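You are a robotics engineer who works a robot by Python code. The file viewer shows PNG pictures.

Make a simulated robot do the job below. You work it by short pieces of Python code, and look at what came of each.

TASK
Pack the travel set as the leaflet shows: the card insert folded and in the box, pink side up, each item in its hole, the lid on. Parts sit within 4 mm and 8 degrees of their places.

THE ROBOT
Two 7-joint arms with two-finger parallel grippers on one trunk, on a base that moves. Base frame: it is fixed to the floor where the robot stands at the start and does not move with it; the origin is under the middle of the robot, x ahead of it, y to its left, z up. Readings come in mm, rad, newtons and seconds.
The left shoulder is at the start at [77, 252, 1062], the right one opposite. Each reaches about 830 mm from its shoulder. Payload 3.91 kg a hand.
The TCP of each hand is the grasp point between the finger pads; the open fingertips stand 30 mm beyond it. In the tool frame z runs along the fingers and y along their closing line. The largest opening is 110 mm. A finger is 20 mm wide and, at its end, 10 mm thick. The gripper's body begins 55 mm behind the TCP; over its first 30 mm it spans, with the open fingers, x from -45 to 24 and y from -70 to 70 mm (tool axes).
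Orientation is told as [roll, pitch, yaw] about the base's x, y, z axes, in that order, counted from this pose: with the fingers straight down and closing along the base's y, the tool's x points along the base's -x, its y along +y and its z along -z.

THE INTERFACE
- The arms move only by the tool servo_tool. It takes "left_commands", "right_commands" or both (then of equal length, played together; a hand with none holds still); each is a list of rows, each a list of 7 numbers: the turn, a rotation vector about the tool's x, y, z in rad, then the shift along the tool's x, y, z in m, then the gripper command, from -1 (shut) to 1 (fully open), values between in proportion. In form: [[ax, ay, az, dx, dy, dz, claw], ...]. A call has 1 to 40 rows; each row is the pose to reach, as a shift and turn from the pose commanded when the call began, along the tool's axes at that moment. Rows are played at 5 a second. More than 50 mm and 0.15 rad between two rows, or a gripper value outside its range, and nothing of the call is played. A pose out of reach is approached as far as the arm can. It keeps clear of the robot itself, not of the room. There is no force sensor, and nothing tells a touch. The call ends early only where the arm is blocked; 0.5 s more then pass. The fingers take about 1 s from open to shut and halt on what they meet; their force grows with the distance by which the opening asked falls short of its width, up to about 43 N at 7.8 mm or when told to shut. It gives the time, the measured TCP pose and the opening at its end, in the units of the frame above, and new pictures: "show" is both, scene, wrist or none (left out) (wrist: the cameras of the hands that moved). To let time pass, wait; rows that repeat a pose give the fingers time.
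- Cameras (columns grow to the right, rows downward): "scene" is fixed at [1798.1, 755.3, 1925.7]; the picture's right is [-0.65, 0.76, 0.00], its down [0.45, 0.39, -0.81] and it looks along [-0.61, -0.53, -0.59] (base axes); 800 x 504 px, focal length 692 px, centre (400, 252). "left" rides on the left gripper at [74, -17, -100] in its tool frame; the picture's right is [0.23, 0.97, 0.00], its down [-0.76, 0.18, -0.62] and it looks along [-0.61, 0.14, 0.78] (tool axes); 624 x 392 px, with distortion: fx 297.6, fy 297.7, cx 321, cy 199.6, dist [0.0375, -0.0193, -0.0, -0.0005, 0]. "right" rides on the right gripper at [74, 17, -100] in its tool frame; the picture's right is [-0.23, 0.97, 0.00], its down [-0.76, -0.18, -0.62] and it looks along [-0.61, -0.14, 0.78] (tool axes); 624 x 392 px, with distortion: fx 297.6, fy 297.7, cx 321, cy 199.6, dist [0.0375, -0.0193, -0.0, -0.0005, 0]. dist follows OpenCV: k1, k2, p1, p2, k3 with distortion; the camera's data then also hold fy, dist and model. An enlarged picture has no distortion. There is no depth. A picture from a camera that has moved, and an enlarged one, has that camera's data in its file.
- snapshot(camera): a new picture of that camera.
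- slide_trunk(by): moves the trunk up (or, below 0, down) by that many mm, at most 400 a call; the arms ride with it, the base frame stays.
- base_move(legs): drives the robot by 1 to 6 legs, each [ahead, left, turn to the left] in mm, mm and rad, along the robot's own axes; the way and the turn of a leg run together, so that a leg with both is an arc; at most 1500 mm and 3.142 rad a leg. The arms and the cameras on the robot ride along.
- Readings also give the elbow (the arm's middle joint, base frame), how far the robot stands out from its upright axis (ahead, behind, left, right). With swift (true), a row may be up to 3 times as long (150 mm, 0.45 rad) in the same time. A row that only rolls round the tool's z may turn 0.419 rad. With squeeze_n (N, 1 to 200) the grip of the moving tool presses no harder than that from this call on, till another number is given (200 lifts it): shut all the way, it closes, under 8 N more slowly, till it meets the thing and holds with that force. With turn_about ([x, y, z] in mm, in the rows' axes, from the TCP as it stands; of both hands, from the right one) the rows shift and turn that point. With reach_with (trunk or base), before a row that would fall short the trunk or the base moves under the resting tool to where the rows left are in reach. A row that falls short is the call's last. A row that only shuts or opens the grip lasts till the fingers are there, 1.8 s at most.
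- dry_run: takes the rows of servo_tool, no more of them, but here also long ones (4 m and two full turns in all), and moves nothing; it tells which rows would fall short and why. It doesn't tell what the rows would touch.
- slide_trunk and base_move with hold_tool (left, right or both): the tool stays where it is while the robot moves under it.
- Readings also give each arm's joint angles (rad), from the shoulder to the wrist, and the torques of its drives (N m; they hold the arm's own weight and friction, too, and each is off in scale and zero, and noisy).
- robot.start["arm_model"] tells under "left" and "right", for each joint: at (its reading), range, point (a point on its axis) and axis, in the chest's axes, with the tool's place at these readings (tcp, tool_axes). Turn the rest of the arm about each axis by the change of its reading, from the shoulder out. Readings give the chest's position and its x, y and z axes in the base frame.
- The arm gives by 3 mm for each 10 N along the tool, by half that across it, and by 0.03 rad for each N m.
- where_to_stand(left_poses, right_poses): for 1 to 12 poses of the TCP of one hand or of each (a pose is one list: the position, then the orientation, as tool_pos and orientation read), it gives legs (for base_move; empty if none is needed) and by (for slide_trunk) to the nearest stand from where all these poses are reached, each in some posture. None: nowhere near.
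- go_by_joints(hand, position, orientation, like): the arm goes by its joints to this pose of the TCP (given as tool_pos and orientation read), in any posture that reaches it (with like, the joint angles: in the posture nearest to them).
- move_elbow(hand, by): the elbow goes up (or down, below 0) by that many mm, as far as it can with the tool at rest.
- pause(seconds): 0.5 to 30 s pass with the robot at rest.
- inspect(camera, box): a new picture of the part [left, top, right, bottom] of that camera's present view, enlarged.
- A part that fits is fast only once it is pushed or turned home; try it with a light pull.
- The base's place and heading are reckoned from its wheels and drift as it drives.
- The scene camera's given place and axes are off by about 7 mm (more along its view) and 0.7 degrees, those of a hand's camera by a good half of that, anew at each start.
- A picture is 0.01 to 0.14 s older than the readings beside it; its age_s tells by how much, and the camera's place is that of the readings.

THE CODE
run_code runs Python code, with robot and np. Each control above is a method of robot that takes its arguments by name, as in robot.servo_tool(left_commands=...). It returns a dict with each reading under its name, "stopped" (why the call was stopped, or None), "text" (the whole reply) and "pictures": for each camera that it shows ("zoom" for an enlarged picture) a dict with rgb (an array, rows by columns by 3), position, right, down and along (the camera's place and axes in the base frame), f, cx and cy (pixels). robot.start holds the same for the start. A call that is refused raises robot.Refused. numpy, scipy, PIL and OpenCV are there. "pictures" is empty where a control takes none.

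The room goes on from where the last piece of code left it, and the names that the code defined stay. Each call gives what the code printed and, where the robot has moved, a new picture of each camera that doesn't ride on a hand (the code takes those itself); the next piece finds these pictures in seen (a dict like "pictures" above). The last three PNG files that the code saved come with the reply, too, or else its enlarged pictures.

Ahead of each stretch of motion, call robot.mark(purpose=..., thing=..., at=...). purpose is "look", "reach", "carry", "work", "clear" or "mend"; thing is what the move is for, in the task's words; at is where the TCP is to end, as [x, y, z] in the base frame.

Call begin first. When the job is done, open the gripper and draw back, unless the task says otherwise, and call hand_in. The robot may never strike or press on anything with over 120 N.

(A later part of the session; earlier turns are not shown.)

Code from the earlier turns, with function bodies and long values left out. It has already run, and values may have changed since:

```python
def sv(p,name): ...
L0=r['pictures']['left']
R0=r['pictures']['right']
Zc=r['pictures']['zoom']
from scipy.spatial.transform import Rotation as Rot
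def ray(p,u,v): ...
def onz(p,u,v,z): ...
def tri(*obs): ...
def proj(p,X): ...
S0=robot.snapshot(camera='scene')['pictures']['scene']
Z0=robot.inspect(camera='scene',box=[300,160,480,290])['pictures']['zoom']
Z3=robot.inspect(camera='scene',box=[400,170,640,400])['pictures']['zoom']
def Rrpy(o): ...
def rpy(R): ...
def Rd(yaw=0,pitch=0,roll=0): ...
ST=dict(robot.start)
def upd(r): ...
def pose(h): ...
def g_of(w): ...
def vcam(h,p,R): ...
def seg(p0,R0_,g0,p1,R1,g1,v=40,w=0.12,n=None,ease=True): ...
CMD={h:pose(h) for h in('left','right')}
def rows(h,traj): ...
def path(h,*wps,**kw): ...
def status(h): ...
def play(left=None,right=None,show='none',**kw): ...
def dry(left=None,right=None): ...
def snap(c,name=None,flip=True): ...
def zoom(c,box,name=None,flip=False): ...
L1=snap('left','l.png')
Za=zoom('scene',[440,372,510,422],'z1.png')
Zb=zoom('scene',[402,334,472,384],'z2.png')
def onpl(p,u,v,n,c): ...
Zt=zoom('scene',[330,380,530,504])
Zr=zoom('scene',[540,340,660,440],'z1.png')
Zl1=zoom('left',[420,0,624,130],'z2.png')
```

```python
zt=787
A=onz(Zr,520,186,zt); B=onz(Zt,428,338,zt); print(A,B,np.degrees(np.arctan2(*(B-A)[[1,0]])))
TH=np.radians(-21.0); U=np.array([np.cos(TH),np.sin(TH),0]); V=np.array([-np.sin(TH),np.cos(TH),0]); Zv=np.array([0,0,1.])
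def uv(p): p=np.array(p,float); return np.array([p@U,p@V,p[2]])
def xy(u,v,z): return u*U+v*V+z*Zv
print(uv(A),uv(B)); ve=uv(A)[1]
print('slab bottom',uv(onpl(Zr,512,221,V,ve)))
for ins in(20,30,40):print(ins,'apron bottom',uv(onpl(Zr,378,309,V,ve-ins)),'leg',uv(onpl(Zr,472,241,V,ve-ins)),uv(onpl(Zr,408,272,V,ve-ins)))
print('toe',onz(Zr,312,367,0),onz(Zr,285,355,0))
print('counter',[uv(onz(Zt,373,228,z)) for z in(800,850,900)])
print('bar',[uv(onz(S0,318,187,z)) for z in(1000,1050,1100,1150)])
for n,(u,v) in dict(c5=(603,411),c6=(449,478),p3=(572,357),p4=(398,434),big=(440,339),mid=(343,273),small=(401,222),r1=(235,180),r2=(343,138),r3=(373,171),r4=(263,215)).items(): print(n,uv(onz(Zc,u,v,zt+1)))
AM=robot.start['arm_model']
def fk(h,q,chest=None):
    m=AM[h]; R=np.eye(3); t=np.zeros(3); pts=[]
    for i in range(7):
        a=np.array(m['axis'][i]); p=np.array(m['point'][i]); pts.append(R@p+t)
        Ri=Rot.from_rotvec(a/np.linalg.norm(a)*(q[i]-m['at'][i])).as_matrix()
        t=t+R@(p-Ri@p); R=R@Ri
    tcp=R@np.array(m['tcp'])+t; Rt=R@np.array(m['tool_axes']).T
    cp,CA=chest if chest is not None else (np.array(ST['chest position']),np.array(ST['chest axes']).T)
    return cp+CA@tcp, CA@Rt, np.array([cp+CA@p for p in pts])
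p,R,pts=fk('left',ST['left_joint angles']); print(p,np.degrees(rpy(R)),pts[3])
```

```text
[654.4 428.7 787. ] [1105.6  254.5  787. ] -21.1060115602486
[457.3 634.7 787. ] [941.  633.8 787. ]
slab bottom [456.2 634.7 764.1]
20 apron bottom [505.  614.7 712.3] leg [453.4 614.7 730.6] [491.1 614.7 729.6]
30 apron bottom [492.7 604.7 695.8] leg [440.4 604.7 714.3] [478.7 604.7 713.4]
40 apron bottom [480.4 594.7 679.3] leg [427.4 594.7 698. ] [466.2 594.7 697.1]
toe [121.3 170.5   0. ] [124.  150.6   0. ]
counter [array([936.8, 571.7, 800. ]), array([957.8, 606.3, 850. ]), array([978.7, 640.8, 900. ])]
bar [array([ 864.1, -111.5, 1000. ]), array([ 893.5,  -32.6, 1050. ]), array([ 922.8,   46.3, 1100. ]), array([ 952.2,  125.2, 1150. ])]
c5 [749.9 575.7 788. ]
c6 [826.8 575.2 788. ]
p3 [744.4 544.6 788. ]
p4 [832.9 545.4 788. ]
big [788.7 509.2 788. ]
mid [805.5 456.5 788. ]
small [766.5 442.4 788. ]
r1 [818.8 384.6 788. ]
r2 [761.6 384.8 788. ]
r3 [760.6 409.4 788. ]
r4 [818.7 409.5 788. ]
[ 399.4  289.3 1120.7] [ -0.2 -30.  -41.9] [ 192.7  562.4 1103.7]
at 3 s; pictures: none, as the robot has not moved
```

```python
def Rz(a): return Rot.from_euler('z',np.radians(a)).as_matrix()
def Rax(ax,a): return Rot.from_rotvec(np.array(ax,float)/np.linalg.norm(ax)*np.radians(a)).as_matrix()
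def Rside(zdir,tilt=0):
    z=np.array(zdir,float); z/=np.linalg.norm(z); y=-Zv; x=np.cross(y,z); R=np.c_[x,y,z]
    t=np.radians(tilt); return np.c_[x, y*np.cos(t)-z*np.sin(t), z*np.cos(t)+y*np.sin(t)]
print(Rside(-V,8).round(2).tolist())
from scipy.optimize import least_squares
def ik(h,p,R,q0,chest=None,wq=0.5):
    rg=np.array(AM[h]['range']); q0=np.clip(q0,rg[:,0]+1e-3,rg[:,1]-1e-3)
    def f(q):
        P,RR,_=fk(h,q,chest); return np.r_[P-p,200*Rot.from_matrix(RR@R.T).as_rotvec(),wq*(q-q0)]
    s=least_squares(f,q0,bounds=(rg[:,0],rg[:,1])); return s.x,np.linalg.norm(s.fun[:6])
def track(h,traj,q=None,chest=None,every=None):
    q=np.array(ST[h+'_joint angles']) if q is None else q; out=[]
    for p,R,g in traj:
        q,e=ik(h,p,R,q,chest); out.append((q,e))
    return out
for bu,bv,D in[(350,950,-20),(330,900,-20),(400,980,-30)]:
    b=xy(bu,bv,0); Q=Rz(-21+D).T
    T=lambda p:Q@(p-b)
    wps=[(T(xy(788,760,900)),Q@Rside(-V,15)),(T(xy(788,600,740)),Q@Rside(-V,8)),(T(xy(788,730,740)),Q@Rside(-V,8)),(T(xy(788,685,790)),Q@Rside(-V,0)),((430,130,950),Rside((0,-1,0)))]
    print((bu,bv,D),[np.array(w[0]).round().tolist() for w in wps])
    tr=path('left',*wps,v=140,w=0.4,ease=False); dry(left=tr)
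    for (q,e),t in zip(track('left',tr),tr): print(np.round(q,2).tolist(),round(e,1),t[0],fk('left',q)[2][3])
```

```text
[[-0.93, 0.05, -0.35], [0.36, 0.13, -0.92], [0.0, -0.99, -0.14]]
(350, 950, -20) [[477.0, -29.0, 900.0], [531.0, -179.0, 740.0], [487.0, -57.0, 740.0], [502.0, -99.0, 790.0], [430, 130, 950]]
every row is in reach
[2.2, 1.2, -1.08, 2.25, -1.22, 1.32, -2.51] 0.0 [ 419.1  210.3 1065. ] [ 221.7  552.2 1084.5]
[2.02, 1.08, -1.17, 2.28, -1.4, 0.97, -2.18] 0.0 [ 438.3  130.6 1010. ] [ 258.5  532.3 1051. ]
[1.77, 0.89, -1.21, 2.24, -1.75, 0.68, -1.8] 0.0 [457.4  50.9 955. ] [296.  493.8 988.8]
[1.4, 0.61, -1.09, 2.1, -2.17, 0.54, -1.48] 0.0 [476.6 -28.7 900. ] [299.7 421.7 878.4]
[1.35, 0.38, -1.22, 1.76, -2.23, 0.32, -1.62] 0.0 [ 503.9 -103.9  820. ] [309.1 350.  841.2]
[1.12, 0.02, -0.98, 1.27, -1.59, 0.35, -2.68] 0.0 [ 531.3 -179.1  740. ] [267.3 232.3 786.7]
[0.97, 0.37, -0.93, 1.68, -1.58, 0.38, -2.61] 0.0 [486.8 -56.9 740. ] [218.2 351.2 774.6]
[0.99, 0.24, -0.88, 1.63, -1.5, 0.37, -2.71] 0.0 [502.2 -99.2 790. ] [231.  308.1 769.5]
[1.0, 0.47, -0.79, 1.87, -1.37, 0.52, -2.63] 0.0 [478.1 -22.8 843.3] [225.  382.9 791.2]
[0.98, 0.66, -0.62, 2.02, -1.15, 0.72, -2.64] 0.0 [454.1  53.6 896.7] [209.1 441.3 819.2]
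[0.94, 0.82, -0.41, 2.08, -0.89, 0.94, -2.66] 0.0 [430. 130. 950.] [189.7 486.9 851.5]
(330, 900, -20) [[478.0, 25.0, 900.0], [533.0, -125.0, 740.0], [489.0, -3.0, 740.0], [504.0, -45.0, 790.0], [430, 130, 950]]
every row is in reach
[2.2, 1.24, -1.08, 2.24, -1.2, 1.33, -2.55] 0.0 [ 419.6  223.8 1065. ] [ 210.3  557.5 1083.2]
[2.01, 1.16, -1.17, 2.27, -1.32, 0.97, -2.29] 0.0 [ 439.1  157.5 1010. ] [ 234.8  546.4 1053.3]
[1.8, 1.03, -1.25, 2.25, -1.56, 0.63, -1.98] 0.0 [458.7  91.3 955. ] [ 265.3  522.5 1006.2]
[1.45, 0.8, -1.14, 2.14, -1.96, 0.42, -1.62] 0.0 [478.3  25.1 900. ] [279.8 472.4 912.7]
[1.38, 0.54, -1.26, 1.84, -2.03, 0.25, -1.75] 0.0 [505.6 -50.1 820. ] [301.7 399.8 862.4]
[1.11, 0.17, -0.98, 1.4, -1.5, 0.36, -2.7] 0.0 [ 533.  -125.3  740. ] [264.2 282.1 785.6]
[0.93, 0.49, -0.86, 1.73, -1.38, 0.43, -2.76] 0.0 [488.5  -3.1 740. ] [203.4 388.8 783.3]
[0.96, 0.36, -0.83, 1.7, -1.34, 0.41, -2.8] 0.0 [503.9 -45.4 790. ] [219.4 349.7 774.6]
[0.98, 0.64, -0.69, 1.97, -1.16, 0.63, -2.71] 0.0 [467.   42.3 870. ] [210.1 434.6 814.6]
[0.96, 0.85, -0.45, 2.08, -0.85, 0.91, -2.69] 0.0 [430. 130. 950.] [191.2 493.9 860.4]
(400, 980, -30) [[446.0, 3.0, 900.0], [526.0, -135.0, 740.0], [461.0, -23.0, 740.0], [484.0, -61.0, 790.0], [430, 130, 950]]
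every row is in reach
[2.2, 1.25, -1.07, 2.29, -1.23, 1.3, -2.48] 0.0 [ 411.5  218.4 1065. ] [ 205.2  559.6 1083.9]
[2.01, 1.18, -1.16, 2.39, -1.48, 0.93, -2.07] 0.0 [ 423.   146.7 1010. ] [ 230.7  548.6 1054. ]
[1.67, 0.99, -1.13, 2.41, -2.02, 0.72, -1.52] 0.0 [434.5  75.1 955. ] [266.5 515.1 980.1]
[1.21, 0.66, -0.97, 2.32, -2.56, 0.7, -1.18] 0.0 [446.    3.5 900. ] [256.6 437.4 848.6]
[1.14, 0.43, -1.07, 1.96, -2.7, 0.46, -1.28] 0.0 [486.  -65.8 820. ] [258.3 368.2 805.2]
[1.15, 0.2, -1.17, 1.48, -2.75, 0.14, -1.35] 0.0 [ 526.  -135.1  740. ] [271.4 290.3 791.7]
[0.97, 0.55, -1.1, 1.87, -2.76, 0.14, -1.34] 0.0 [461.  -22.5 740. ] [206.7 403.  792.4]
[1.01, 0.42, -1.06, 1.83, -2.77, 0.1, -1.35] 0.0 [483.5 -61.5 790. ] [225.8 365.4 783.8]
[0.82, 0.52, -0.54, 2.05, -1.47, 0.67, -2.51] 0.0 [456.8  34.3 870. ] [178.  403.8 780.7]
[0.88, 0.69, -0.27, 2.08, -1.02, 1.06, -2.56] 0.0 [430. 130. 950.] [185.7 457.4 820.6]
at 3 s; pictures: scene
```

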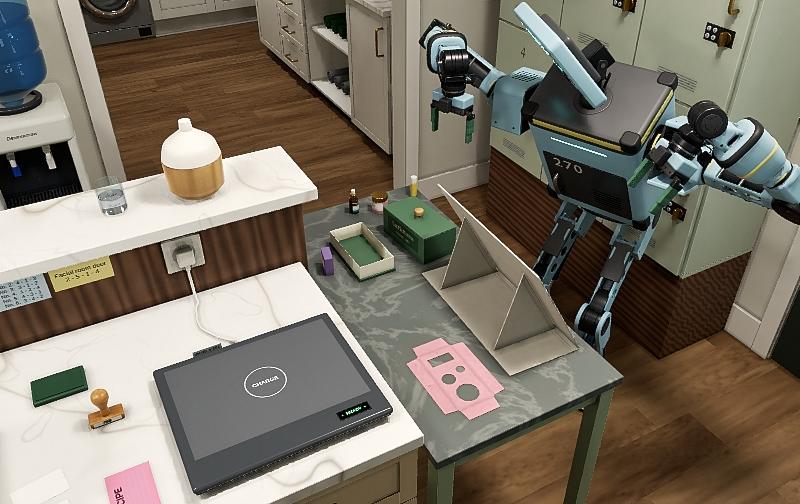

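```python
def leg_to(bx,by,hd):
    x,y,h=ST['robot x, y, heading']; d=Rot.from_euler('z',-h).as_matrix()[:2,:2]@np.array([bx-x,by-y]); t=hd-h
    if abs(t)>1e-4:
        M=np.array([[np.sin(t),-(1-np.cos(t))],[1-np.cos(t),np.sin(t)]])/t; d=np.linalg.solve(M,d)
    return [float(d[0]),float(d[1]),float(t)]
def sync():
    for h in('left','right'): CMD[h]=pose(h)
b=xy(250,830,0); lg=leg_to(b[0],b[1],np.radians(-29)); print(b,lg)
robot.mark(purpose='reach',thing='card insert',at=xy(788,590,735).tolist())
r=upd(robot.base_move(legs=[lg])); sync(); print(r['text'])
L2=snap('left','l.png'); R2=snap('right','r.png')
```

```text
[530.8 685.3   0. ] [350.18260716493944, 803.794561443568, -0.5091454830783556]
t: 10.0
left_tool_pos: [1036.0, 723.4, 1121.9]
left_orientation: [-0.005, -0.523, -1.273]
left_width: 109.9
left_joint angles: [2.358, 1.271, -0.997, 2.171, -1.175, 1.653, -2.834]
left_joint torques: [6.98, -1.11, 4.52, -3.11, -0.1, -0.55, 0.03]
left_elbow: [1001.9, 1066.1, 1105.9]
right_tool_pos: [642.0, 237.0, 1055.6]
right_orientation: [-0.002, 0.0, -0.548]
right_width: 109.9
right_joint angles: [0.569, 1.977, 0.52, 2.32, 2.22, -1.639, 0.881]
right_joint torques: [6.27, 10.89, 5.54, -3.5, 0.15, -0.04, 0.05]
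right_elbow: [345.3, 160.6, 1207.5]
trunk travel left (down, up): [-324.0, 190.0]
robot x, y, heading: [545.3, 682.8, -0.545]
stands out: [460.0, 311.0, 637.0, 629.0]
chest position: [596.2, 651.4, 1072.3]
chest axes: [[0.7221, -0.4388, -0.5348], [0.5191, 0.8547, -0.0005], [0.4573, -0.2773, 0.845]]
at 10 s; pictures: scene, l.png, r.png
```

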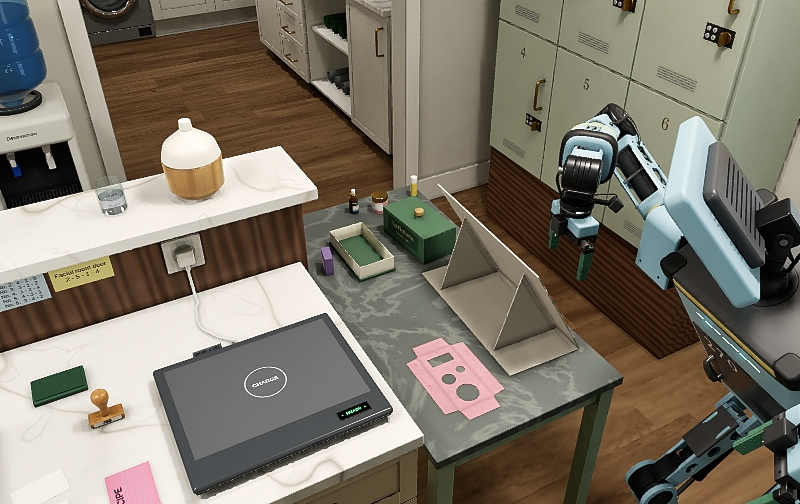

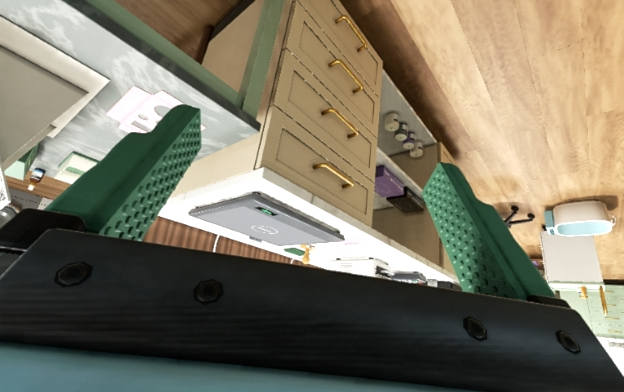

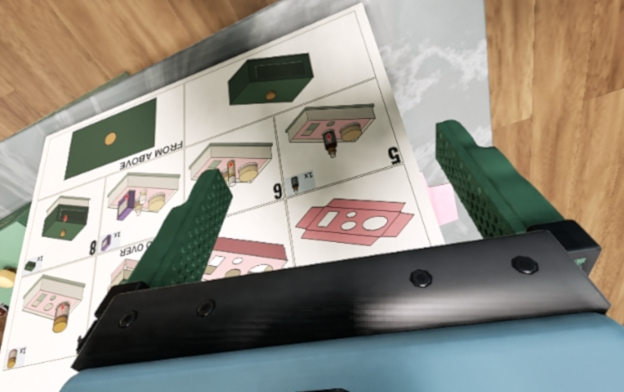

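```python
cardpts=dict(c4=(712,533),c5=(750,575.7),c6=(826.8,575.2),c7=(865,532),c1=(827,332),c2=(750,333))
print({k:proj(L2,xy(*p,788))[0].round().tolist() for k,p in cardpts.items()}, proj(L2,xy(941,634,787)))
ZL2=zoom('left',[80,50,280,176],'z2.png')
robot.mark(purpose='reach',thing='card insert',at=xy(788,592,738).tolist())
tr=path('left',(xy(788,750,860),Rside(-V,12)))
dry(left=tr)
r=play(left=tr)
L3=snap('left','l.png')
print({k:proj(L3,xy(*p,788))[0].round().tolist() for k,p in cardpts.items()}, proj(L3,xy(941,634,787)))
print(ST['left_joint angles'],uv(ST['left_elbow']))
```

```text
{'c4': [142.0, 82.0], 'c5': [171.0, 85.0], 'c6': [207.0, 108.0], 'c7': [213.0, 124.0], 'c1': [160.0, 141.0], 'c2': [127.0, 125.0]} [[267.2 127.4]]
every row is in reach
left: [1004.   419.3  858.3] rpy [-77.9  -0.2 -21. ] w 109.9 err [-0.4  1.5 -1.7] [ 0.  -0.3  0. ]
{'c4': [368.0, -28.0], 'c5': [369.0, 32.0], 'c6': [344.0, 117.0], 'c7': [326.0, 131.0], 'c1': [304.0, 50.0], 'c2': [315.0, -8.0]} [[331.  237.6]]
[1.475, 0.668, -1.178, 1.759, -1.065, 0.483, -2.618] [ 640.1 1209.   901.3]
at 13 s; pictures: scene, z2.png, l.png
```

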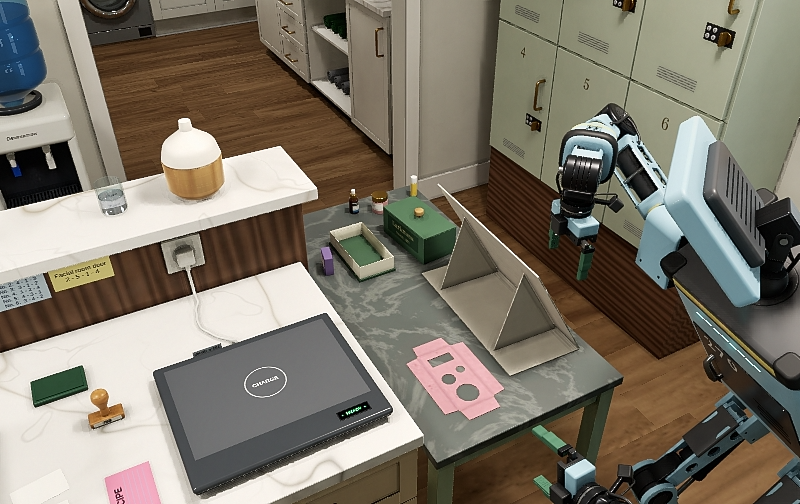

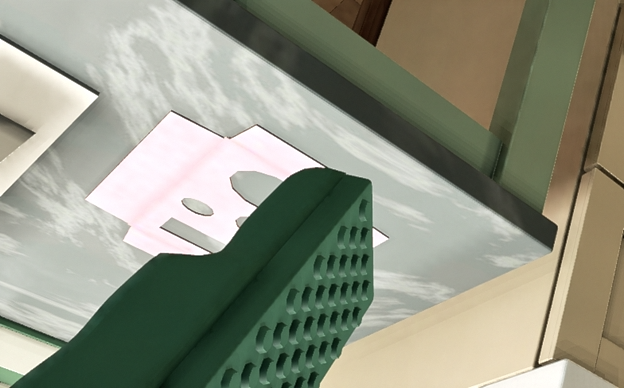

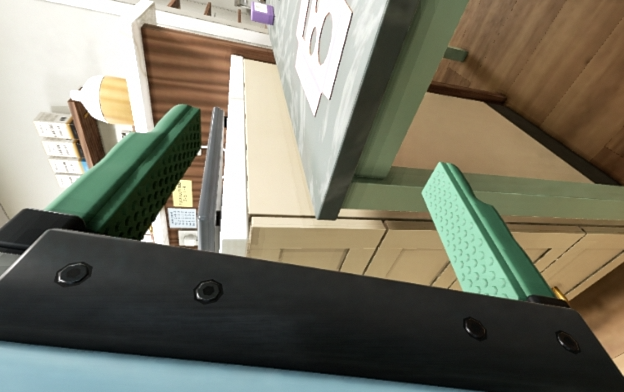

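```python
ZL3=zoom('left',[250,0,442,120],'z1.png')
ZL3b=zoom('left',[270,120,462,240],'z2.png')
ZS3=zoom('scene',[510,404,670,504],'z3.png')
```

```text
at 13 s; pictures: z1.png, z2.png, z3.png
```

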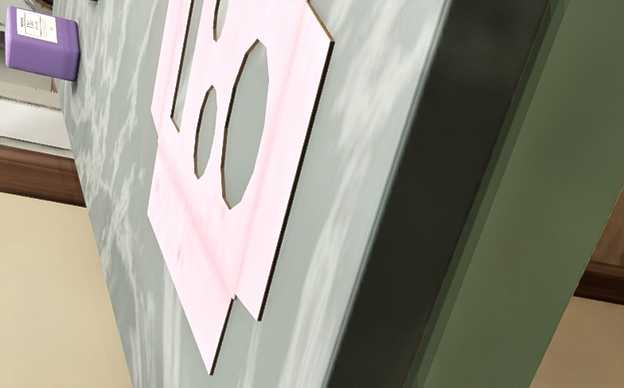

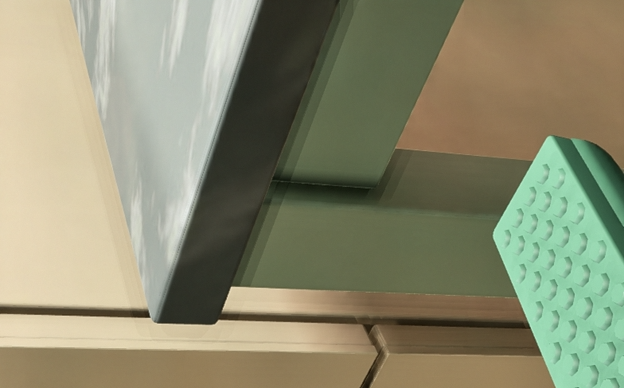

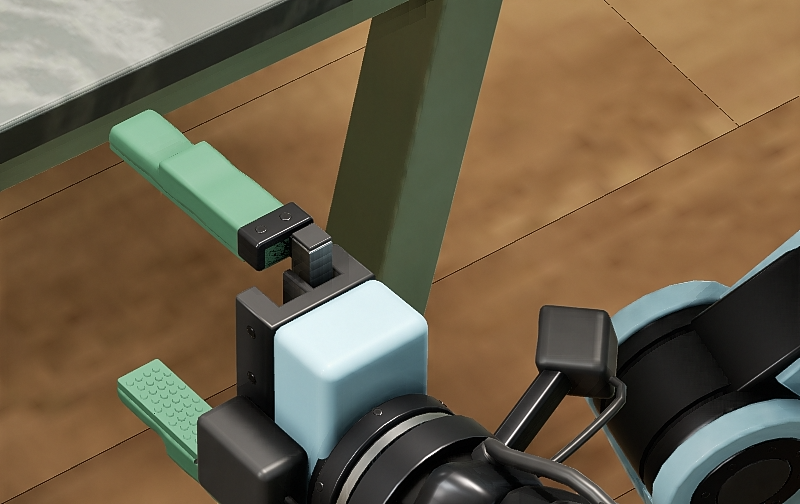

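```python
for n,o in dict(c5=((ZL2,256,124),(ZL3,331,41)),c7=((ZL2,389,238),(ZL3,210,373)),tc=((ZL2,553,249),(ZL3b,154,322))).items():
    X,e=tri(*o); print(n,uv(X),e)
p,R=pose('left')
for x in(10,-10):
    for y in(55,-55): print(x,y,proj(ZL3b,p+R@np.array([x,y,30.])),proj(L3,p+R@np.array([x,y,30.])))
ZF1=zoom('left',[150,90,246,150],'z1.png')
ZF2=zoom('left',[400,150,496,210],'z2.png')
for Z in(ZF1,ZF2):
    print([proj(Z,p+R@np.array([x,y,30.]))[0].round(1).tolist() for x in(10,-10) for y in(55,-55)])
print([proj(ZS3,p+R@np.array([x,y,30.]))[0].round(1).tolist() for x in(10,-10) for y in(55,-55)])
```

```text
c5 [739.6 575.1 807.2] [0.1, 0.1]
c7 [849.9 533.9 806.1] [2.1, 2.1]
tc [929.1 621.9 801.8] [3.0, 3.0]
10 55 [[533.9 133.5]] [[434.5 161.2]]
10 -55 [[-183.6  -20.2]] [[212.  113.4]]
-10 55 [[480.  232.6]] [[417.7 191.9]]
-10 -55 [[-184.8  102. ]] [[211.8 151.4]]
[[1837.5, 458.6], [400.5, 150.9], [1729.5, 657.1], [398.1, 395.6]]
[[227.0, 72.6], [-1208.2, -234.6], [119.0, 270.9], [-1210.6, 9.7]]
[[129.6, 300.6], [126.1, 75.4], [87.9, 321.0], [82.9, 95.2]]
at 13 s; pictures: z1.png, z2.png
```

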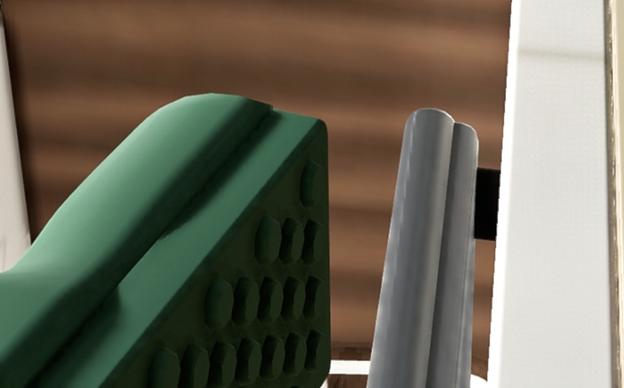

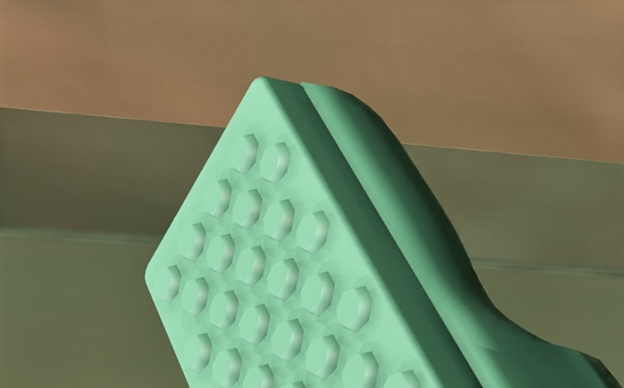

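```python
print(np.round(ZL3['along'],4).tolist(),np.round(L3['along'],4).tolist(),ZL3['position'],L3['position'],ZL3['f'],ZL3['cx'],ZL3['cy'])
ZS4=zoom('scene',[520,205,640,285],'z1.png')
ZRF1=zoom('right',[165,155,261,215],'z2.png')
ZRF2=zoom('right',[405,112,501,172],'z3.png')
p,R=pose('right')
for Z in(ZS4,ZRF1,ZRF2):
    print([proj(Z,p+R@np.array([x,y,30.]))[0].round(1).tolist() for x in(10,-10) for y in(55,-55)])
```

```text
[0.3015, -0.9044, -0.3019] [0.3015, -0.9044, -0.3019] [969.  534.2 898.1] [969.  534.2 898.1] 973.2 231.0 645.4
[[417.0, 397.9], [259.6, 218.8], [364.3, 409.1], [209.3, 228.8]]
[[1744.5, -283.7], [290.1, 28.8], [1743.6, -35.8], [398.1, 229.4]]
[[199.4, -7.2], [-1257.0, 305.7], [198.5, 241.0], [-1148.8, 506.6]]
at 13 s; pictures: z1.png, z2.png, z3.png
```

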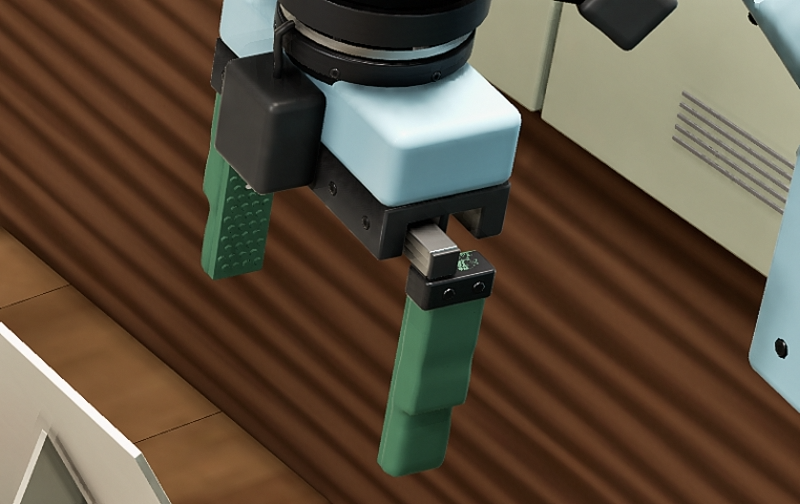

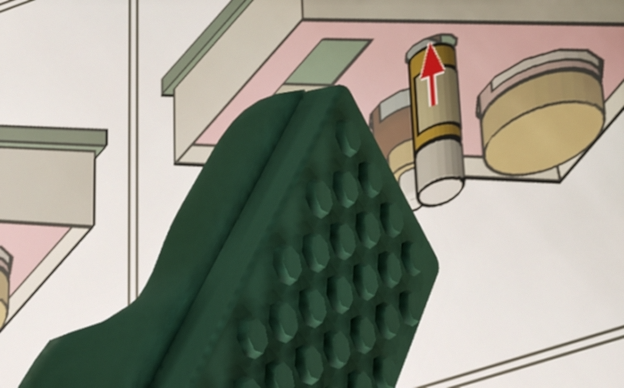

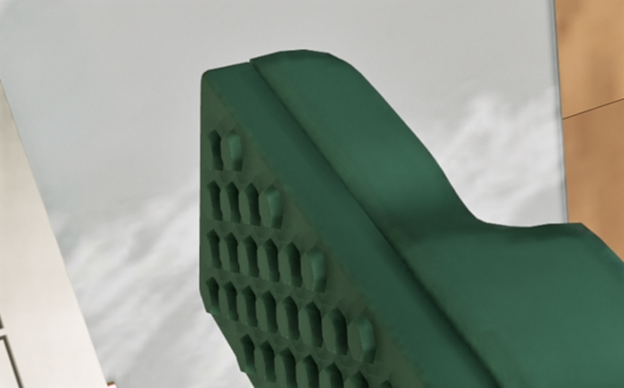

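```python
def tag(cam,st,*ps):
    for p in ps: p['cam']=cam; p['st']=st
tag('scene',-1,S0,Z0,Z3,Zc,Zr,Zt,ZS3,ZS4,Za,Zb)
tag('left',0,L0,L1,Zl1); tag('right',0,R0)
tag('left',1,L2,L3,ZL2,ZL3,ZL3b,ZF1,ZF2); tag('right',1,R2,ZRF1,ZRF2)
OBS={
 'tFL':[(Zr,520,186,2),(Zl1,374,65,2)],
 'tBL':[(Zt,428,338,2),(ZL2,553,249,2),(ZL3b,154,322,2)],
 'c5':[(Zc,603,411,1.5),(ZL2,256,124,1.5),(ZL3,331,41,1.5)],
 'c7':[(Zc,325,451,1.5),(ZL2,389,238,1.5),(ZL3,210,373,1.5)],
 'c6':[(Zc,449,478,1.5),(ZL3,258,320,1.5)],
 'c4':[(Zc,624,322,1.5),(ZL2,171,110,1.5)],
 'c3':[(Zc,414,86,1.5),(ZL2,85,201,2)],
 'c8':[(Zc,130,196,1.5),(ZL3,148,212,2)],
 'dot':[(L0,350,160,1),(L1,231,85,1),(R0,616,182,1.5),(R2,110,139,1)],
 'knob':[(Z0,513,196,4),(R0,409,241,3),(L0,76,132,1.5)],
 'tube':[(Z0,492,65,2),(R0,228,131,1.5)],
 'jar':[(Z0,360,135,2),(R0,257,217,1)],
 'bottle':[(Z0,258,116,2),(R0,234,262,1.5)],
 'lidc':[(Z0,497,139,2),(R0,333,203,1)],
 'lBL':[(L1,440,52,1),(R2,362,3,1.5)],
 'lBR':[(L0,289,81,1),(L1,167,54,1),(R0,531,139,1),(R2,46,136,1)],
 'lTL':[(Z3,441,236,4),(L1,417,258,2)],
 'lTR':[(Z3,221,33,4),(L1,172,236,2)],
}
PLANE={'tFL':-0.5,'tBL':-0.5,'c5':1.2,'c7':1.2,'c6':1.2,'c4':1.2,'c3':1.2,'c8':1.2}
pl,Rl=pose('left'); pr,Rr=pose('right')
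FOBS=[(ZF1,326,118,2,pl,Rl,1,1,-1),(ZF1,329,372,4,pl,Rl,1,-1,-1),(ZF2,259,75,2,pl,Rl,1,1,1),(ZF2,144,277,2,pl,Rl,1,-1,1),
      (ZRF1,345,85,2,pr,Rr,1,1,-1),(ZRF1,440,268,2,pr,Rr,1,-1,-1),(ZRF2,202,72,2,pr,Rr,1,1,1),(ZRF2,199,293,4,pr,Rr,1,-1,1),
      (ZS4,262,270,3,pr,Rr,1,1,-1),(ZS4,216,280,3,pr,Rr,1,-1,-1),(ZS3,160,358,3,pl,Rl,1,1,1),(ZS3,118,378,3,pl,Rl,1,-1,1)]
CAL={'scene':np.zeros(6),'left':np.zeros(6),'right':np.zeros(6)}; ODO={0:np.zeros(3),1:np.zeros(3)}; CUR=1
def odoT(st,odo=None):
    odo=ODO if odo is None else odo
    if st<0: return np.eye(3),np.zeros(3)
    o=odo[st]; R=Rz(o[2]); c=np.array([700,0,0.]); return R, c-R@c+np.array([o[0],o[1],0])
def fix(p,cal=None,odo=None):
    cal=CAL if cal is None else cal
    c=cal[p['cam']]; A=np.c_[p['right'],p['down'],p['along']]; u_,s_,v_=np.linalg.svd(A); A=u_@v_
    pos=p['position']+A@c[:3]; A=A@Rot.from_rotvec(np.radians(c[3:])).as_matrix()
    R,t=odoT(p['st'],odo); q=dict(p); q['position']=R@pos+t; A=R@A; q['right'],q['down'],q['along']=A.T; return q
PTS={}; FG=np.array([10,55.5,30.]); ZT=805.
def ba(verbose=True):
    global FG,ZT
    names=list(OBS); sts=[s for s in ODO if s!=CUR]
    x0=np.r_[CAL['scene'],CAL['left'],CAL['right'],FG,ZT,np.concatenate([ODO[s] for s in sts]),np.concatenate([PTS[n] if n in PTS else tri(*[(fix(o[0]),o[1],o[2]) for o in OBS[n]])[0] for n in names])]
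    def un(x):
        cal=dict(scene=x[:6],left=x[6:12],right=x[12:18]); odo={s:x[22+3*i:25+3*i] for i,s in enumerate(sts)}; odo[CUR]=np.zeros(3)
        P=x[22+3*len(sts):].reshape(-1,3); return cal,odo,x[18:21],x[21],dict(zip(names,P))
    def f(x,rep=False):
        cal,odo,fg,zt_,P=un(x); r=[]; cache={}
        def F(p):
            if id(p) not in cache: cache[id(p)]=fix(p,cal,odo)
            return cache[id(p)]
        for n in names:
            es=[]
            for p,u,v,s in OBS[n]:
                q=F(p); e=proj(q,P[n])[0]-(u,v); mm=np.linalg.norm(P[n]-q['position'])/q['f']
                s2=np.hypot(s,(0.8/mm if p['cam']!='scene' else 0)); r+=list(e/s2); es.append((e*mm).round(1).tolist())
            if n in PLANE: r.append((P[n][2]-zt_-PLANE[n])/0.4)
            if rep: print(n,uv(P[n]),es)
        for p,u,v,s,tp,tR,st,sx,sy in FOBS:
            R,t=odoT(st,odo); X=R@(tp+tR@(fg*[sx,sy,1]))+t; q=F(p); e=proj(q,X)[0]-(u,v); mm=np.linalg.norm(X-q['position'])/q['f']
            r+=list(e/np.hypot(s,0.4/mm))
            if rep: print('finger',p['cam'],(e*mm).round(1))
        r+=list(cal['scene']/[7,7,12,.7,.7,.7])+list(cal['left']/[3,3,5,.4,.4,.4])+list(cal['right']/[3,3,5,.4,.4,.4])+list((fg-[10,55.5,30])/[.7,1,1])
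        for s in sts: r+=list(odo[s]/[25,25,1.5])
        return np.array(r)
    s=least_squares(f,x0,loss='soft_l1',x_scale='jac'); cal,odo,FG,ZT,P=un(s.x); CAL.update(cal); ODO.update(odo); PTS.update(P)
    if verbose: f(s.x,True)
    sd=np.sqrt(np.diag(np.linalg.inv(s.jac.T@s.jac)))
    print('cost',s.cost,{k:v.round(2).tolist() for k,v in CAL.items()},ODO,FG,'ZT',ZT,'sd',sd[:22].round(2).tolist())
ba()
```

```text
tFL [456.7 619.4 798.6] [[0.0, -0.0], [0.0, 0.0]]
tBL [937.7 610.6 798.6] [[0.0, 0.1], [-1.5, 0.6], [0.1, 0.4]]
c5 [746.7 555.7 800.3] [[-0.0, 0.0], [-0.4, -0.4], [-0.3, 0.2]]
c7 [859.9 516.3 800.4] [[-0.0, -0.2], [-0.8, -0.9], [0.3, 1.0]]
c6 [823.2 553.9 800.3] [[0.0, -0.0], [-0.0, 0.0]]
c4 [709.1 519.1 800.3] [[0.0, 0.0], [-0.1, 0.2]]
c3 [706.2 349.8 800.3] [[-0.0, -0.2], [1.1, -1.6]]
c8 [856.8 346.7 800.3] [[0.2, -0.3], [0.4, 1.3]]
dot [491.5 193.9 843.6] [[-0.2, 0.7], [0.2, -0.2], [-0.3, -0.8], [-0.3, -0.2]]
knob [584.4 -60.6 899.2] [[1.0, 3.5], [1.5, 6.1], [-0.6, -0.5]]
tube [ 470.9 -289.   866.4] [[-0.1, -0.1], [0.2, -0.2]]
jar [ 603.  -262.2  854. ] [[0.9, 0.8], [-0.9, 0.9]]
bottle [ 675.2 -292.2  877. ] [[0.6, 0.7], [-1.7, 1.7]]
lidc [ 539.5 -165.4  883.3] [[-1.4, -0.6], [0.9, -0.9]]
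lBL [484.4 505.5 807.8] [[0.4, 0.0], [-0.5, 0.2]]
lBR [463.8  86.6 803.8] [[-2.0, -1.4], [2.1, 1.8], [1.5, -1.4], [0.5, 0.1]]
lTL [ 632.6  493.7 1063.2] [[-1.6, -2.5], [1.8, -1.2]]
lTR [ 612.7   76.8 1064.2] [[-0.2, -2.3], [0.9, -1.1]]
finger left [-0.   0.2]
finger left [0.1 0.2]
finger left [ 0.  -0.3]
finger left [ 0.1 -0.3]
finger right [-0.  -0.1]
finger right [ 0.  -0.1]
finger right [-0.1  0. ]
finger right [-0.   0.2]
finger scene [ 0.3 -0.3]
finger scene [-0.8 -0. ]
finger scene [-0.6  0.9]
finger scene [0.1 1.3]
cost 18.357520779405416 {'scene': [-10.36, -6.09, 11.07, 0.68, 0.38, 0.93], 'left': [2.32, -1.0, 7.63, -0.37, -0.35, -0.27], 'right': [-3.33, -2.65, -8.0, 0.13, 0.39, -0.15]} {0: array([-8.6,  1. , -0.6]), 1: array([0., 0., 0.])} [ 9.7 55.7 29.6] ZT 799.099464823187 sd [7.03, 8.41, 5.23, 0.29, 0.26, 0.2, 0.37, 0.81, 1.56, 0.13, 0.1, 0.15, 0.72, 1.08, 1.71, 0.29, 0.22, 0.16, 0.2, 0.57, 0.93, 0.72]
at 13 s; pictures: none, as the robot has not moved
```

```python
def lplane(p,a,b):
    q=fix(p); o,d1=ray(q,*a); _,d2=ray(q,*b); n=np.cross(d1,d2); n/=np.linalg.norm(n); return n,n@o
def line_at_u(pls,u):
    A=np.array([n for n,c in pls]+[U*100]); b=np.array([c for n,c in pls]+[u*100]); return uv(np.linalg.lstsq(A,b,rcond=None)[0])
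print('apron bottom',line_at_u([lplane(ZL3b,(375,188),(463,0)),lplane(Zr,(378,309),(0,486))],785))
print('slab top',line_at_u([lplane(ZL3b,(154,322),(259,0)),lplane(Zr,(520,186),(0,424))],785))
print('slab bottom',line_at_u([lplane(ZL3b,(217,322),(338,0)),lplane(Zr,(512,221),(0,459))],785))
Sc=fix(Zc)
for n,(u,v) in dict(c5=(603,411),c6=(449,478),p3=(572,357),p4=(398,434),big=(440,339),mid=(343,273),small=(401,222),r1=(235,180),r2=(343,138),r3=(373,171),r4=(263,215),c1=(162,118),c2=(304,65)).items(): print(n,uv(onz(Sc,u,v,ZT+1.2)))
print(ST['left_joint torques'])
```

```text
apron bottom [785.  592.6 724.2]
slab top [785.  611.8 796.5]
slab bottom [785.  613.1 775.2]
c5 [746.7 555.7 800.3]
c6 [823.2 553.9 800.3]
p3 [740.4 524.5 800.3]
p4 [828.5 523.7 800.3]
big [783.7 488.  800.3]
mid [799.2 434.6 800.3]
small [760.  421.  800.3]
r1 [810.8 361.7 800.3]
r2 [753.8 362.9 800.3]
r3 [753.4 387.7 800.3]
r4 [811.3 386.8 800.3]
c1 [819.4 310.3 800.3]
c2 [743.4 312.3 800.3]
[12.32, 2.67, 5.83, 5.07, 0.24, -0.71, 0.15]
at 13 s; pictures: none, as the robot has not moved
```

```python
Vc=V+0.015*U; Vc/=np.linalg.norm(Vc)
R7=Rside(-Vc,7)
def tipat(u,v,z,R=R7,w=110): return xy(u,v,z)-R@np.array([0,-w/2,30.])
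def tipnow():
    p,R=pose('left'); return uv(p+R@np.array([0,-ST['left_width']/2,30.]))
robot.mark(purpose='reach',thing='card insert',at=tipat(756,542,806).tolist())
tr=path('left',(tipat(757,645,812),R7),(tipat(756,542,806),R7,None,dict(v=25)))
dry(left=tr)
r=play(left=tr); print(tipnow(),ST['left_joint torques'])
Z=zoom('scene',[430,370,560,452],'z1.png'); L4=snap('left','l.png')
```

```text
every row is in reach
left: [913.1 268.7 756.6] rpy [-82.9  -0.1 -22.1] w 109.9 err [-0.5 -0.2  1.5] [ 0.  -0.1 -0.2]
[755.4 541.5 807.4] [12.53, -2.11, 3.85, 8.44, 0.34, -0.32, 0.13]
at 16 s; pictures: scene, z1.png, l.png
```

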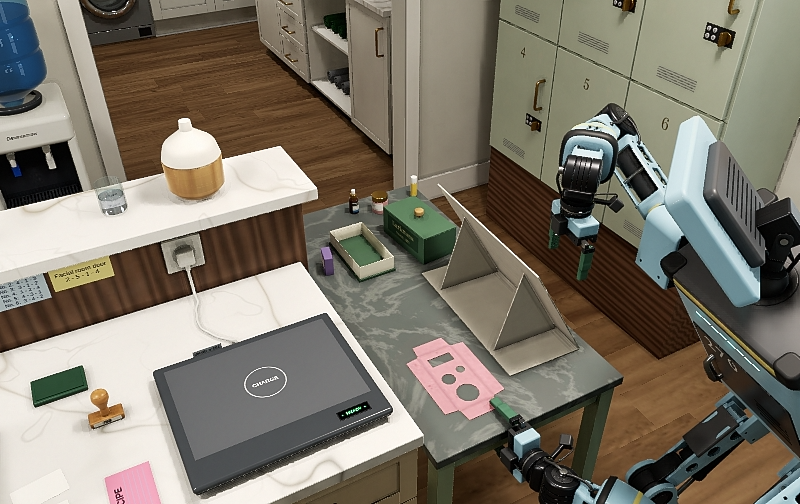

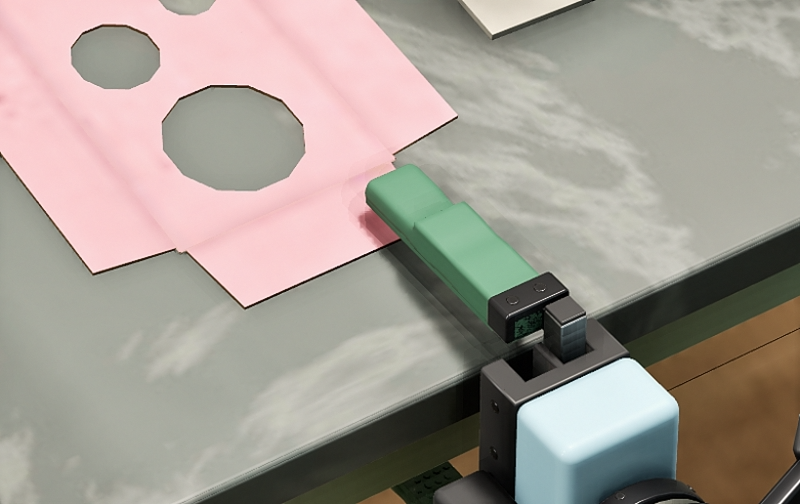

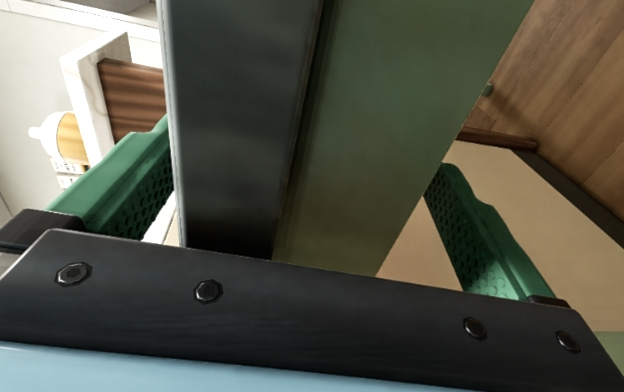

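```python
def force(h,tau0,tau1=None):
    q=np.array(ST[h+'_joint angles']); p,R,pts=fk(h,q); J=np.zeros((6,7))
    for i in range(7):
        dq=np.zeros(7); dq[i]=1e-4; p2,R2_,_=fk(h,q+dq); J[:3,i]=(p2-p)/1e-4/1000; J[3:,i]=Rot.from_matrix(R2_@R.T).as_rotvec()/1e-4
    d=np.array(ST[h+'_joint torques'] if tau1 is None else tau1)-tau0
    W=np.array([.3,.3,.3,.5,2,2,2])
    return uv(-np.linalg.lstsq((J[:3].T)*W[:,None],d*W,rcond=None)[0])
t0=np.array(ST['left_joint torques'])
robot.mark(purpose='work',thing='card insert',at=tipat(757,603,797).tolist())
r=play(left=path('left',(tipat(756,542,796.5),R7),n=3)); print(tipnow(),ST['left_joint torques'],force('left',t0))
Z=zoom('scene',[430,370,560,452],'z1.png')
```

```text
left: [912.2 267.8 749.6] rpy [-83.7  -0.3 -22. ] w 109.9 err [-1.4 -1.1  4. ] [-0.7 -0.1 -0.1]
[754.7 541.  800.9] [8.64, -1.35, 2.38, 3.43, -0.33, 0.14, 0.0] [0.7 1.3 9.3]
at 17 s; pictures: scene, z1.png
```

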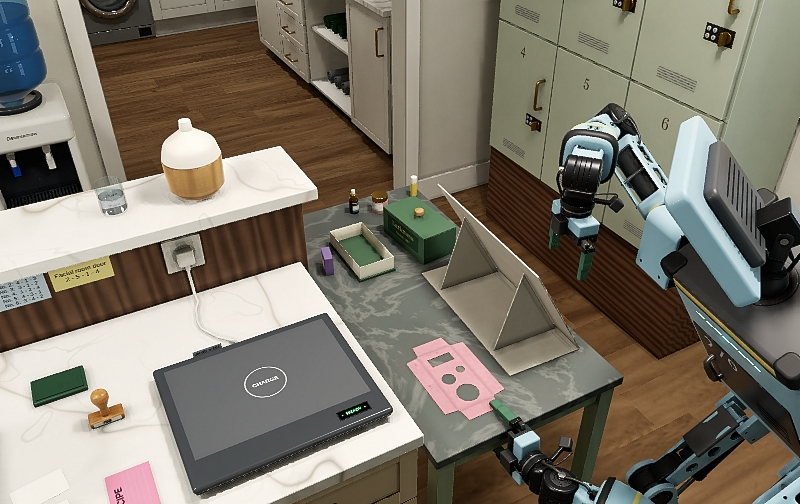

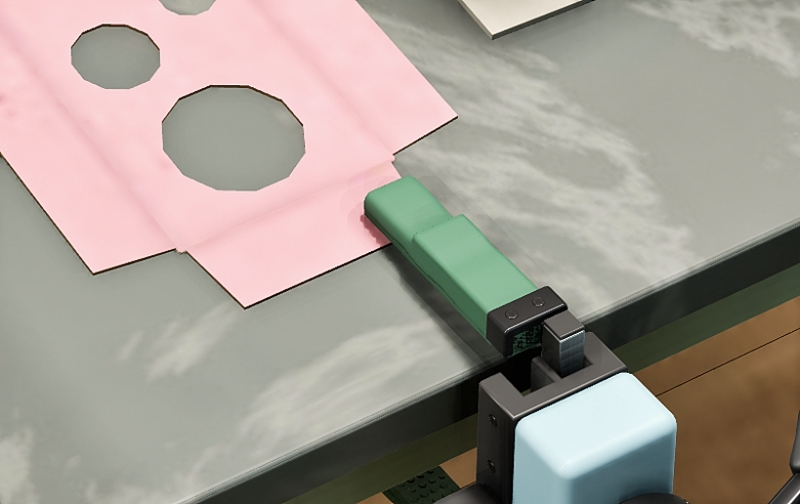

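```python
r=play(left=path('left',(tipat(757,603,797),R7),n=8)); print(tipnow(),ST['left_joint torques'],force('left',t0))
Z=zoom('scene',[420,360,580,461],'z1.png')
```

```text
left: [934.3 323.5 751.1] rpy [-83.4  -0.3 -22.1] w 109.9 err [-2.1 -2.   5. ] [-0.5 -0.1 -0.2]
[755.4 600.8 802.3] [8.59, 1.32, 3.51, 4.51, -0.08, 0.18, 0.04] [ 1.1 -6.6  5.8]
at 19 s; pictures: scene, z1.png
```

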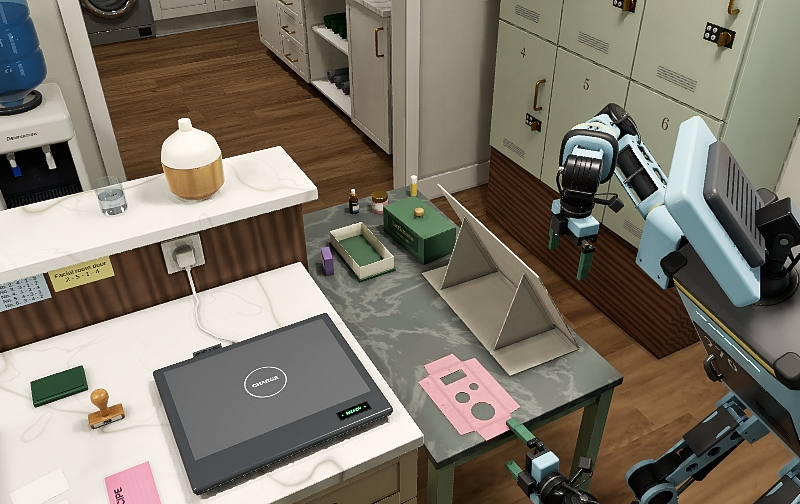

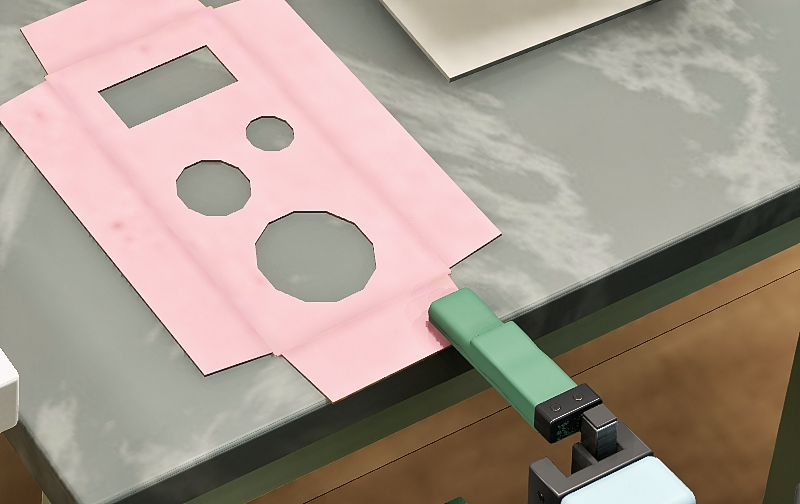

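```python
robot.mark(purpose='work',thing='card insert',at=tipat(756,604,797).tolist())
tr=path('left',(tipat(757,601,807),R7,None,dict(n=2)),(tipat(755,543,806),R7,None,dict(n=4)),(tipat(755,542,797),R7,None,dict(n=3)),(tipat(756,604,797),R7,None,dict(n=8)))
r=play(left=tr); print(tipnow(),ST['left_joint torques'],force('left',t0))
Z5=zoom('scene',[420,370,580,471],'z1.png'); tag('scene',-1,Z5)
```

```text
left: [934.2 322.1 750.1] rpy [-83.3  -0.2 -22.1] w 109.9 err [-1.6 -4.7  4. ] [-0.3 -0.1 -0.2]
[755.9 599.3 801.1] [8.79, 1.12, 3.27, 4.51, -0.14, 0.0, 0.06] [ 0.2 -4.9  6.3]
at 23 s; pictures: scene, z1.png
```

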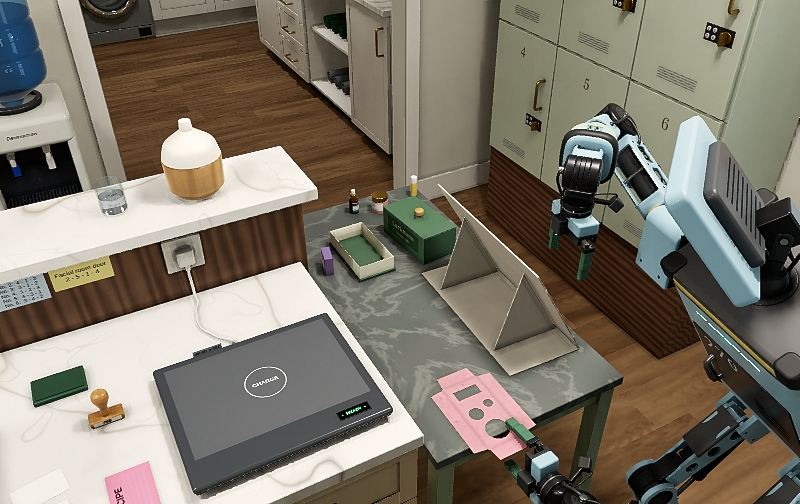

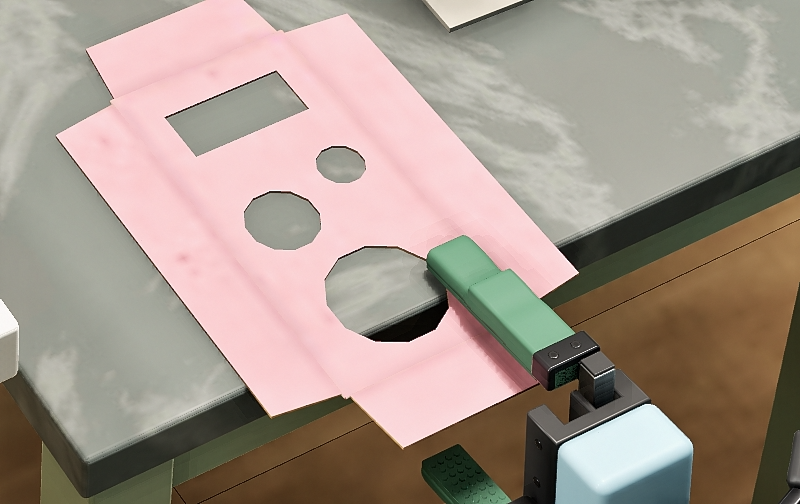

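```python
F=fix(Z5)
for n,(u,v) in dict(c6=(404,447),p4=(345,399),c7=(271,416),c4=(578,271),c1=(86,49),c8=(56,134),c3=(349,14),big=(389,294)).items(): print(n,uv(onz(F,u,v,ZT+1.2)))
print([uv(onz(F,u,v,ZT)) for u,v in[(88,462),(245,392),(560,247),(790,138)]], 'tip',uv(onz(F,428,268,ZT+2)))
```

```text
c6 [825.9 667.3 800.3]
p4 [832.7 636.8 800.3]
c7 [863.  629.2 800.3]
c4 [711.5 630.8 800.3]
c1 [822.6 423.5 800.3]
c8 [860.1 459.9 800.3]
c3 [708.9 463.5 800.3]
big [786.4 602.2 800.3]
[array([937.2, 611.4, 799.1]), array([864.9, 613.6, 799.1]), array([709.3, 616.2, 799.1]), array([585.9, 616.9, 799.1])] tip [764.9 599.5 801.1]
at 23 s; pictures: none, as the robot has not moved
```

```python
RL=Rside(-Vc,0)
robot.mark(purpose='reach',thing='card insert',at=xy(758,652,800).tolist())
tr=path('left',(tipat(756,603,807),R7,None,dict(n=2)),(xy(757,654,775),RL,0.8,dict(n=3)),(xy(758,652.5,799.8),RL,-0.3,dict(n=4)))
r=play(left=tr); print(tipnow(),uv(pose('left')[0]))
Z=zoom('scene',[420,370,580,471],'z1.png'); L5=snap('left','l.png')
```

```text
left: [941.5 336.8 800.8] rpy [-90.    0.2 -22. ] w 38.5 err [ 0.  -0.7  1. ] [ 0.1  0.2 -0.1]
[757.8 621.8 820.1] [758.3 651.8 800.8]
at 25 s; pictures: scene, z1.png, l.png
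```

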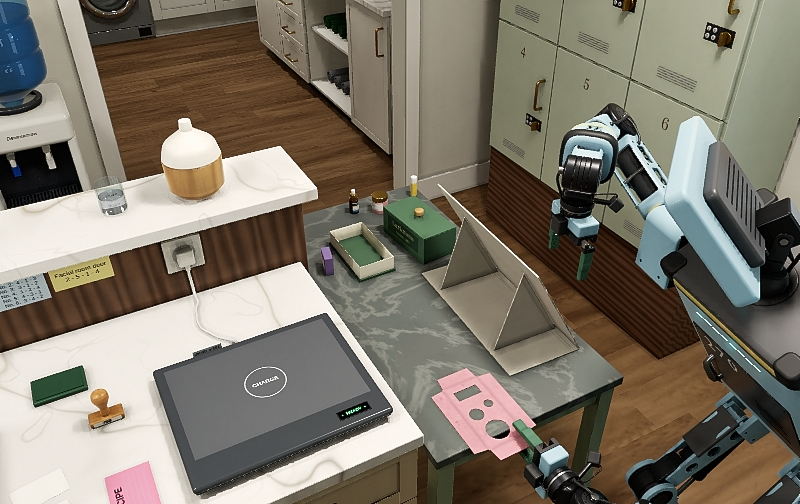

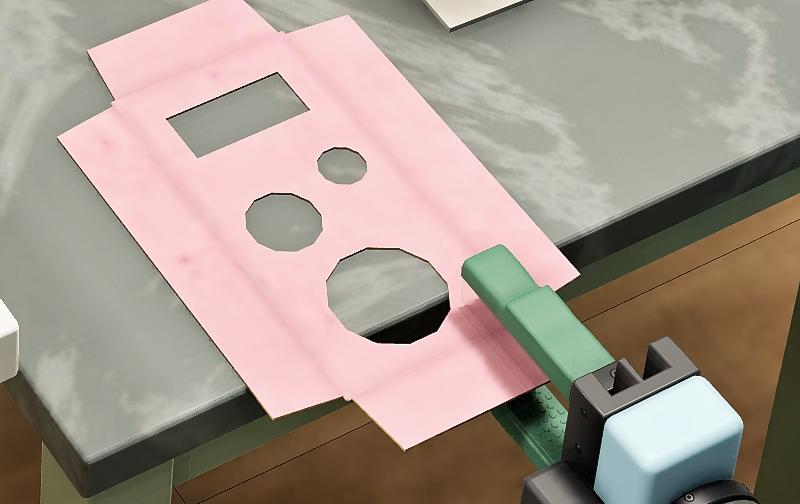

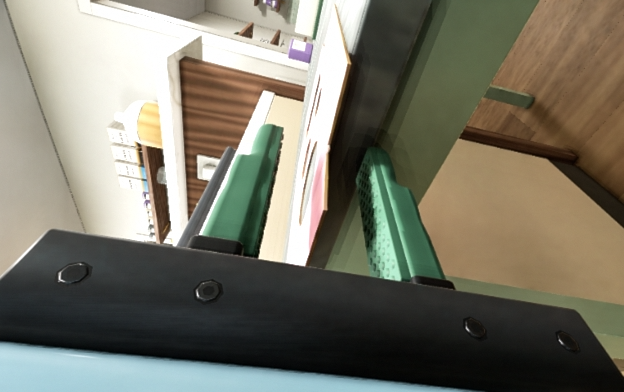

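```python
def Rv(psi): return Rd(-21+psi)
Hc=xy(690,700,985)
print(proj(fix(S0),Hc))
q=np.array(ST['right_joint angles'])
tr=path('right',(Hc+Zv*70,Rv(0)),v=60); qs=track('right',tr); q=qs[-1][0]; print(np.round(q,2).tolist(),qs[-1][1],uv(fk('right',q)[2][3]))
for psi in(-20,20):
    q2,e=ik('right',Hc+Zv*70,Rv(psi),q); print(psi,np.round(q2,2).tolist())
for seq in([0,90,180,270],[0,-90,-180,-270]):
    tr=path('right',*[(Hc+Zv*18,Rv(s)) for s in seq],v=200,w=0.5,ease=False); print(len(tr)); dry(right=tr)
```

```text
[[578.8 378.6]]
[-0.54, 2.57, 1.57, 1.93, 2.01, -1.51, 1.2] 46.09888764408041 [ 525.6  369.8 1195. ]
-20 [-0.54, 2.57, 1.57, 1.93, 2.01, -1.51, 1.55]
20 [-0.54, 2.57, 1.57, 1.93, 2.01, -1.51, 0.85]
14
right hand would fall short: row 2, 3, 4, 5, 6, 7, 8, 9, 10, 11, 12, 13, 14 (row 2: joint 2 at its end (1 is at the shoulder); short by 61.0 mm and 0.035 rad; another posture of the arm reaches the last pose; with reach_with the robot looks for a place from which the rows are in reach)
14
right hand would fall short: row 2, 3, 4, 5, 6, 7, 8, 9, 10, 11, 12, 13, 14 (row 2: joint 2 at its end (1 is at the shoulder); short by 61.0 mm and 0.035 rad; another posture of the arm reaches the last pose; with reach_with the robot looks for a place from which the rows are in reach)
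at 25 s; pictures: scene
```

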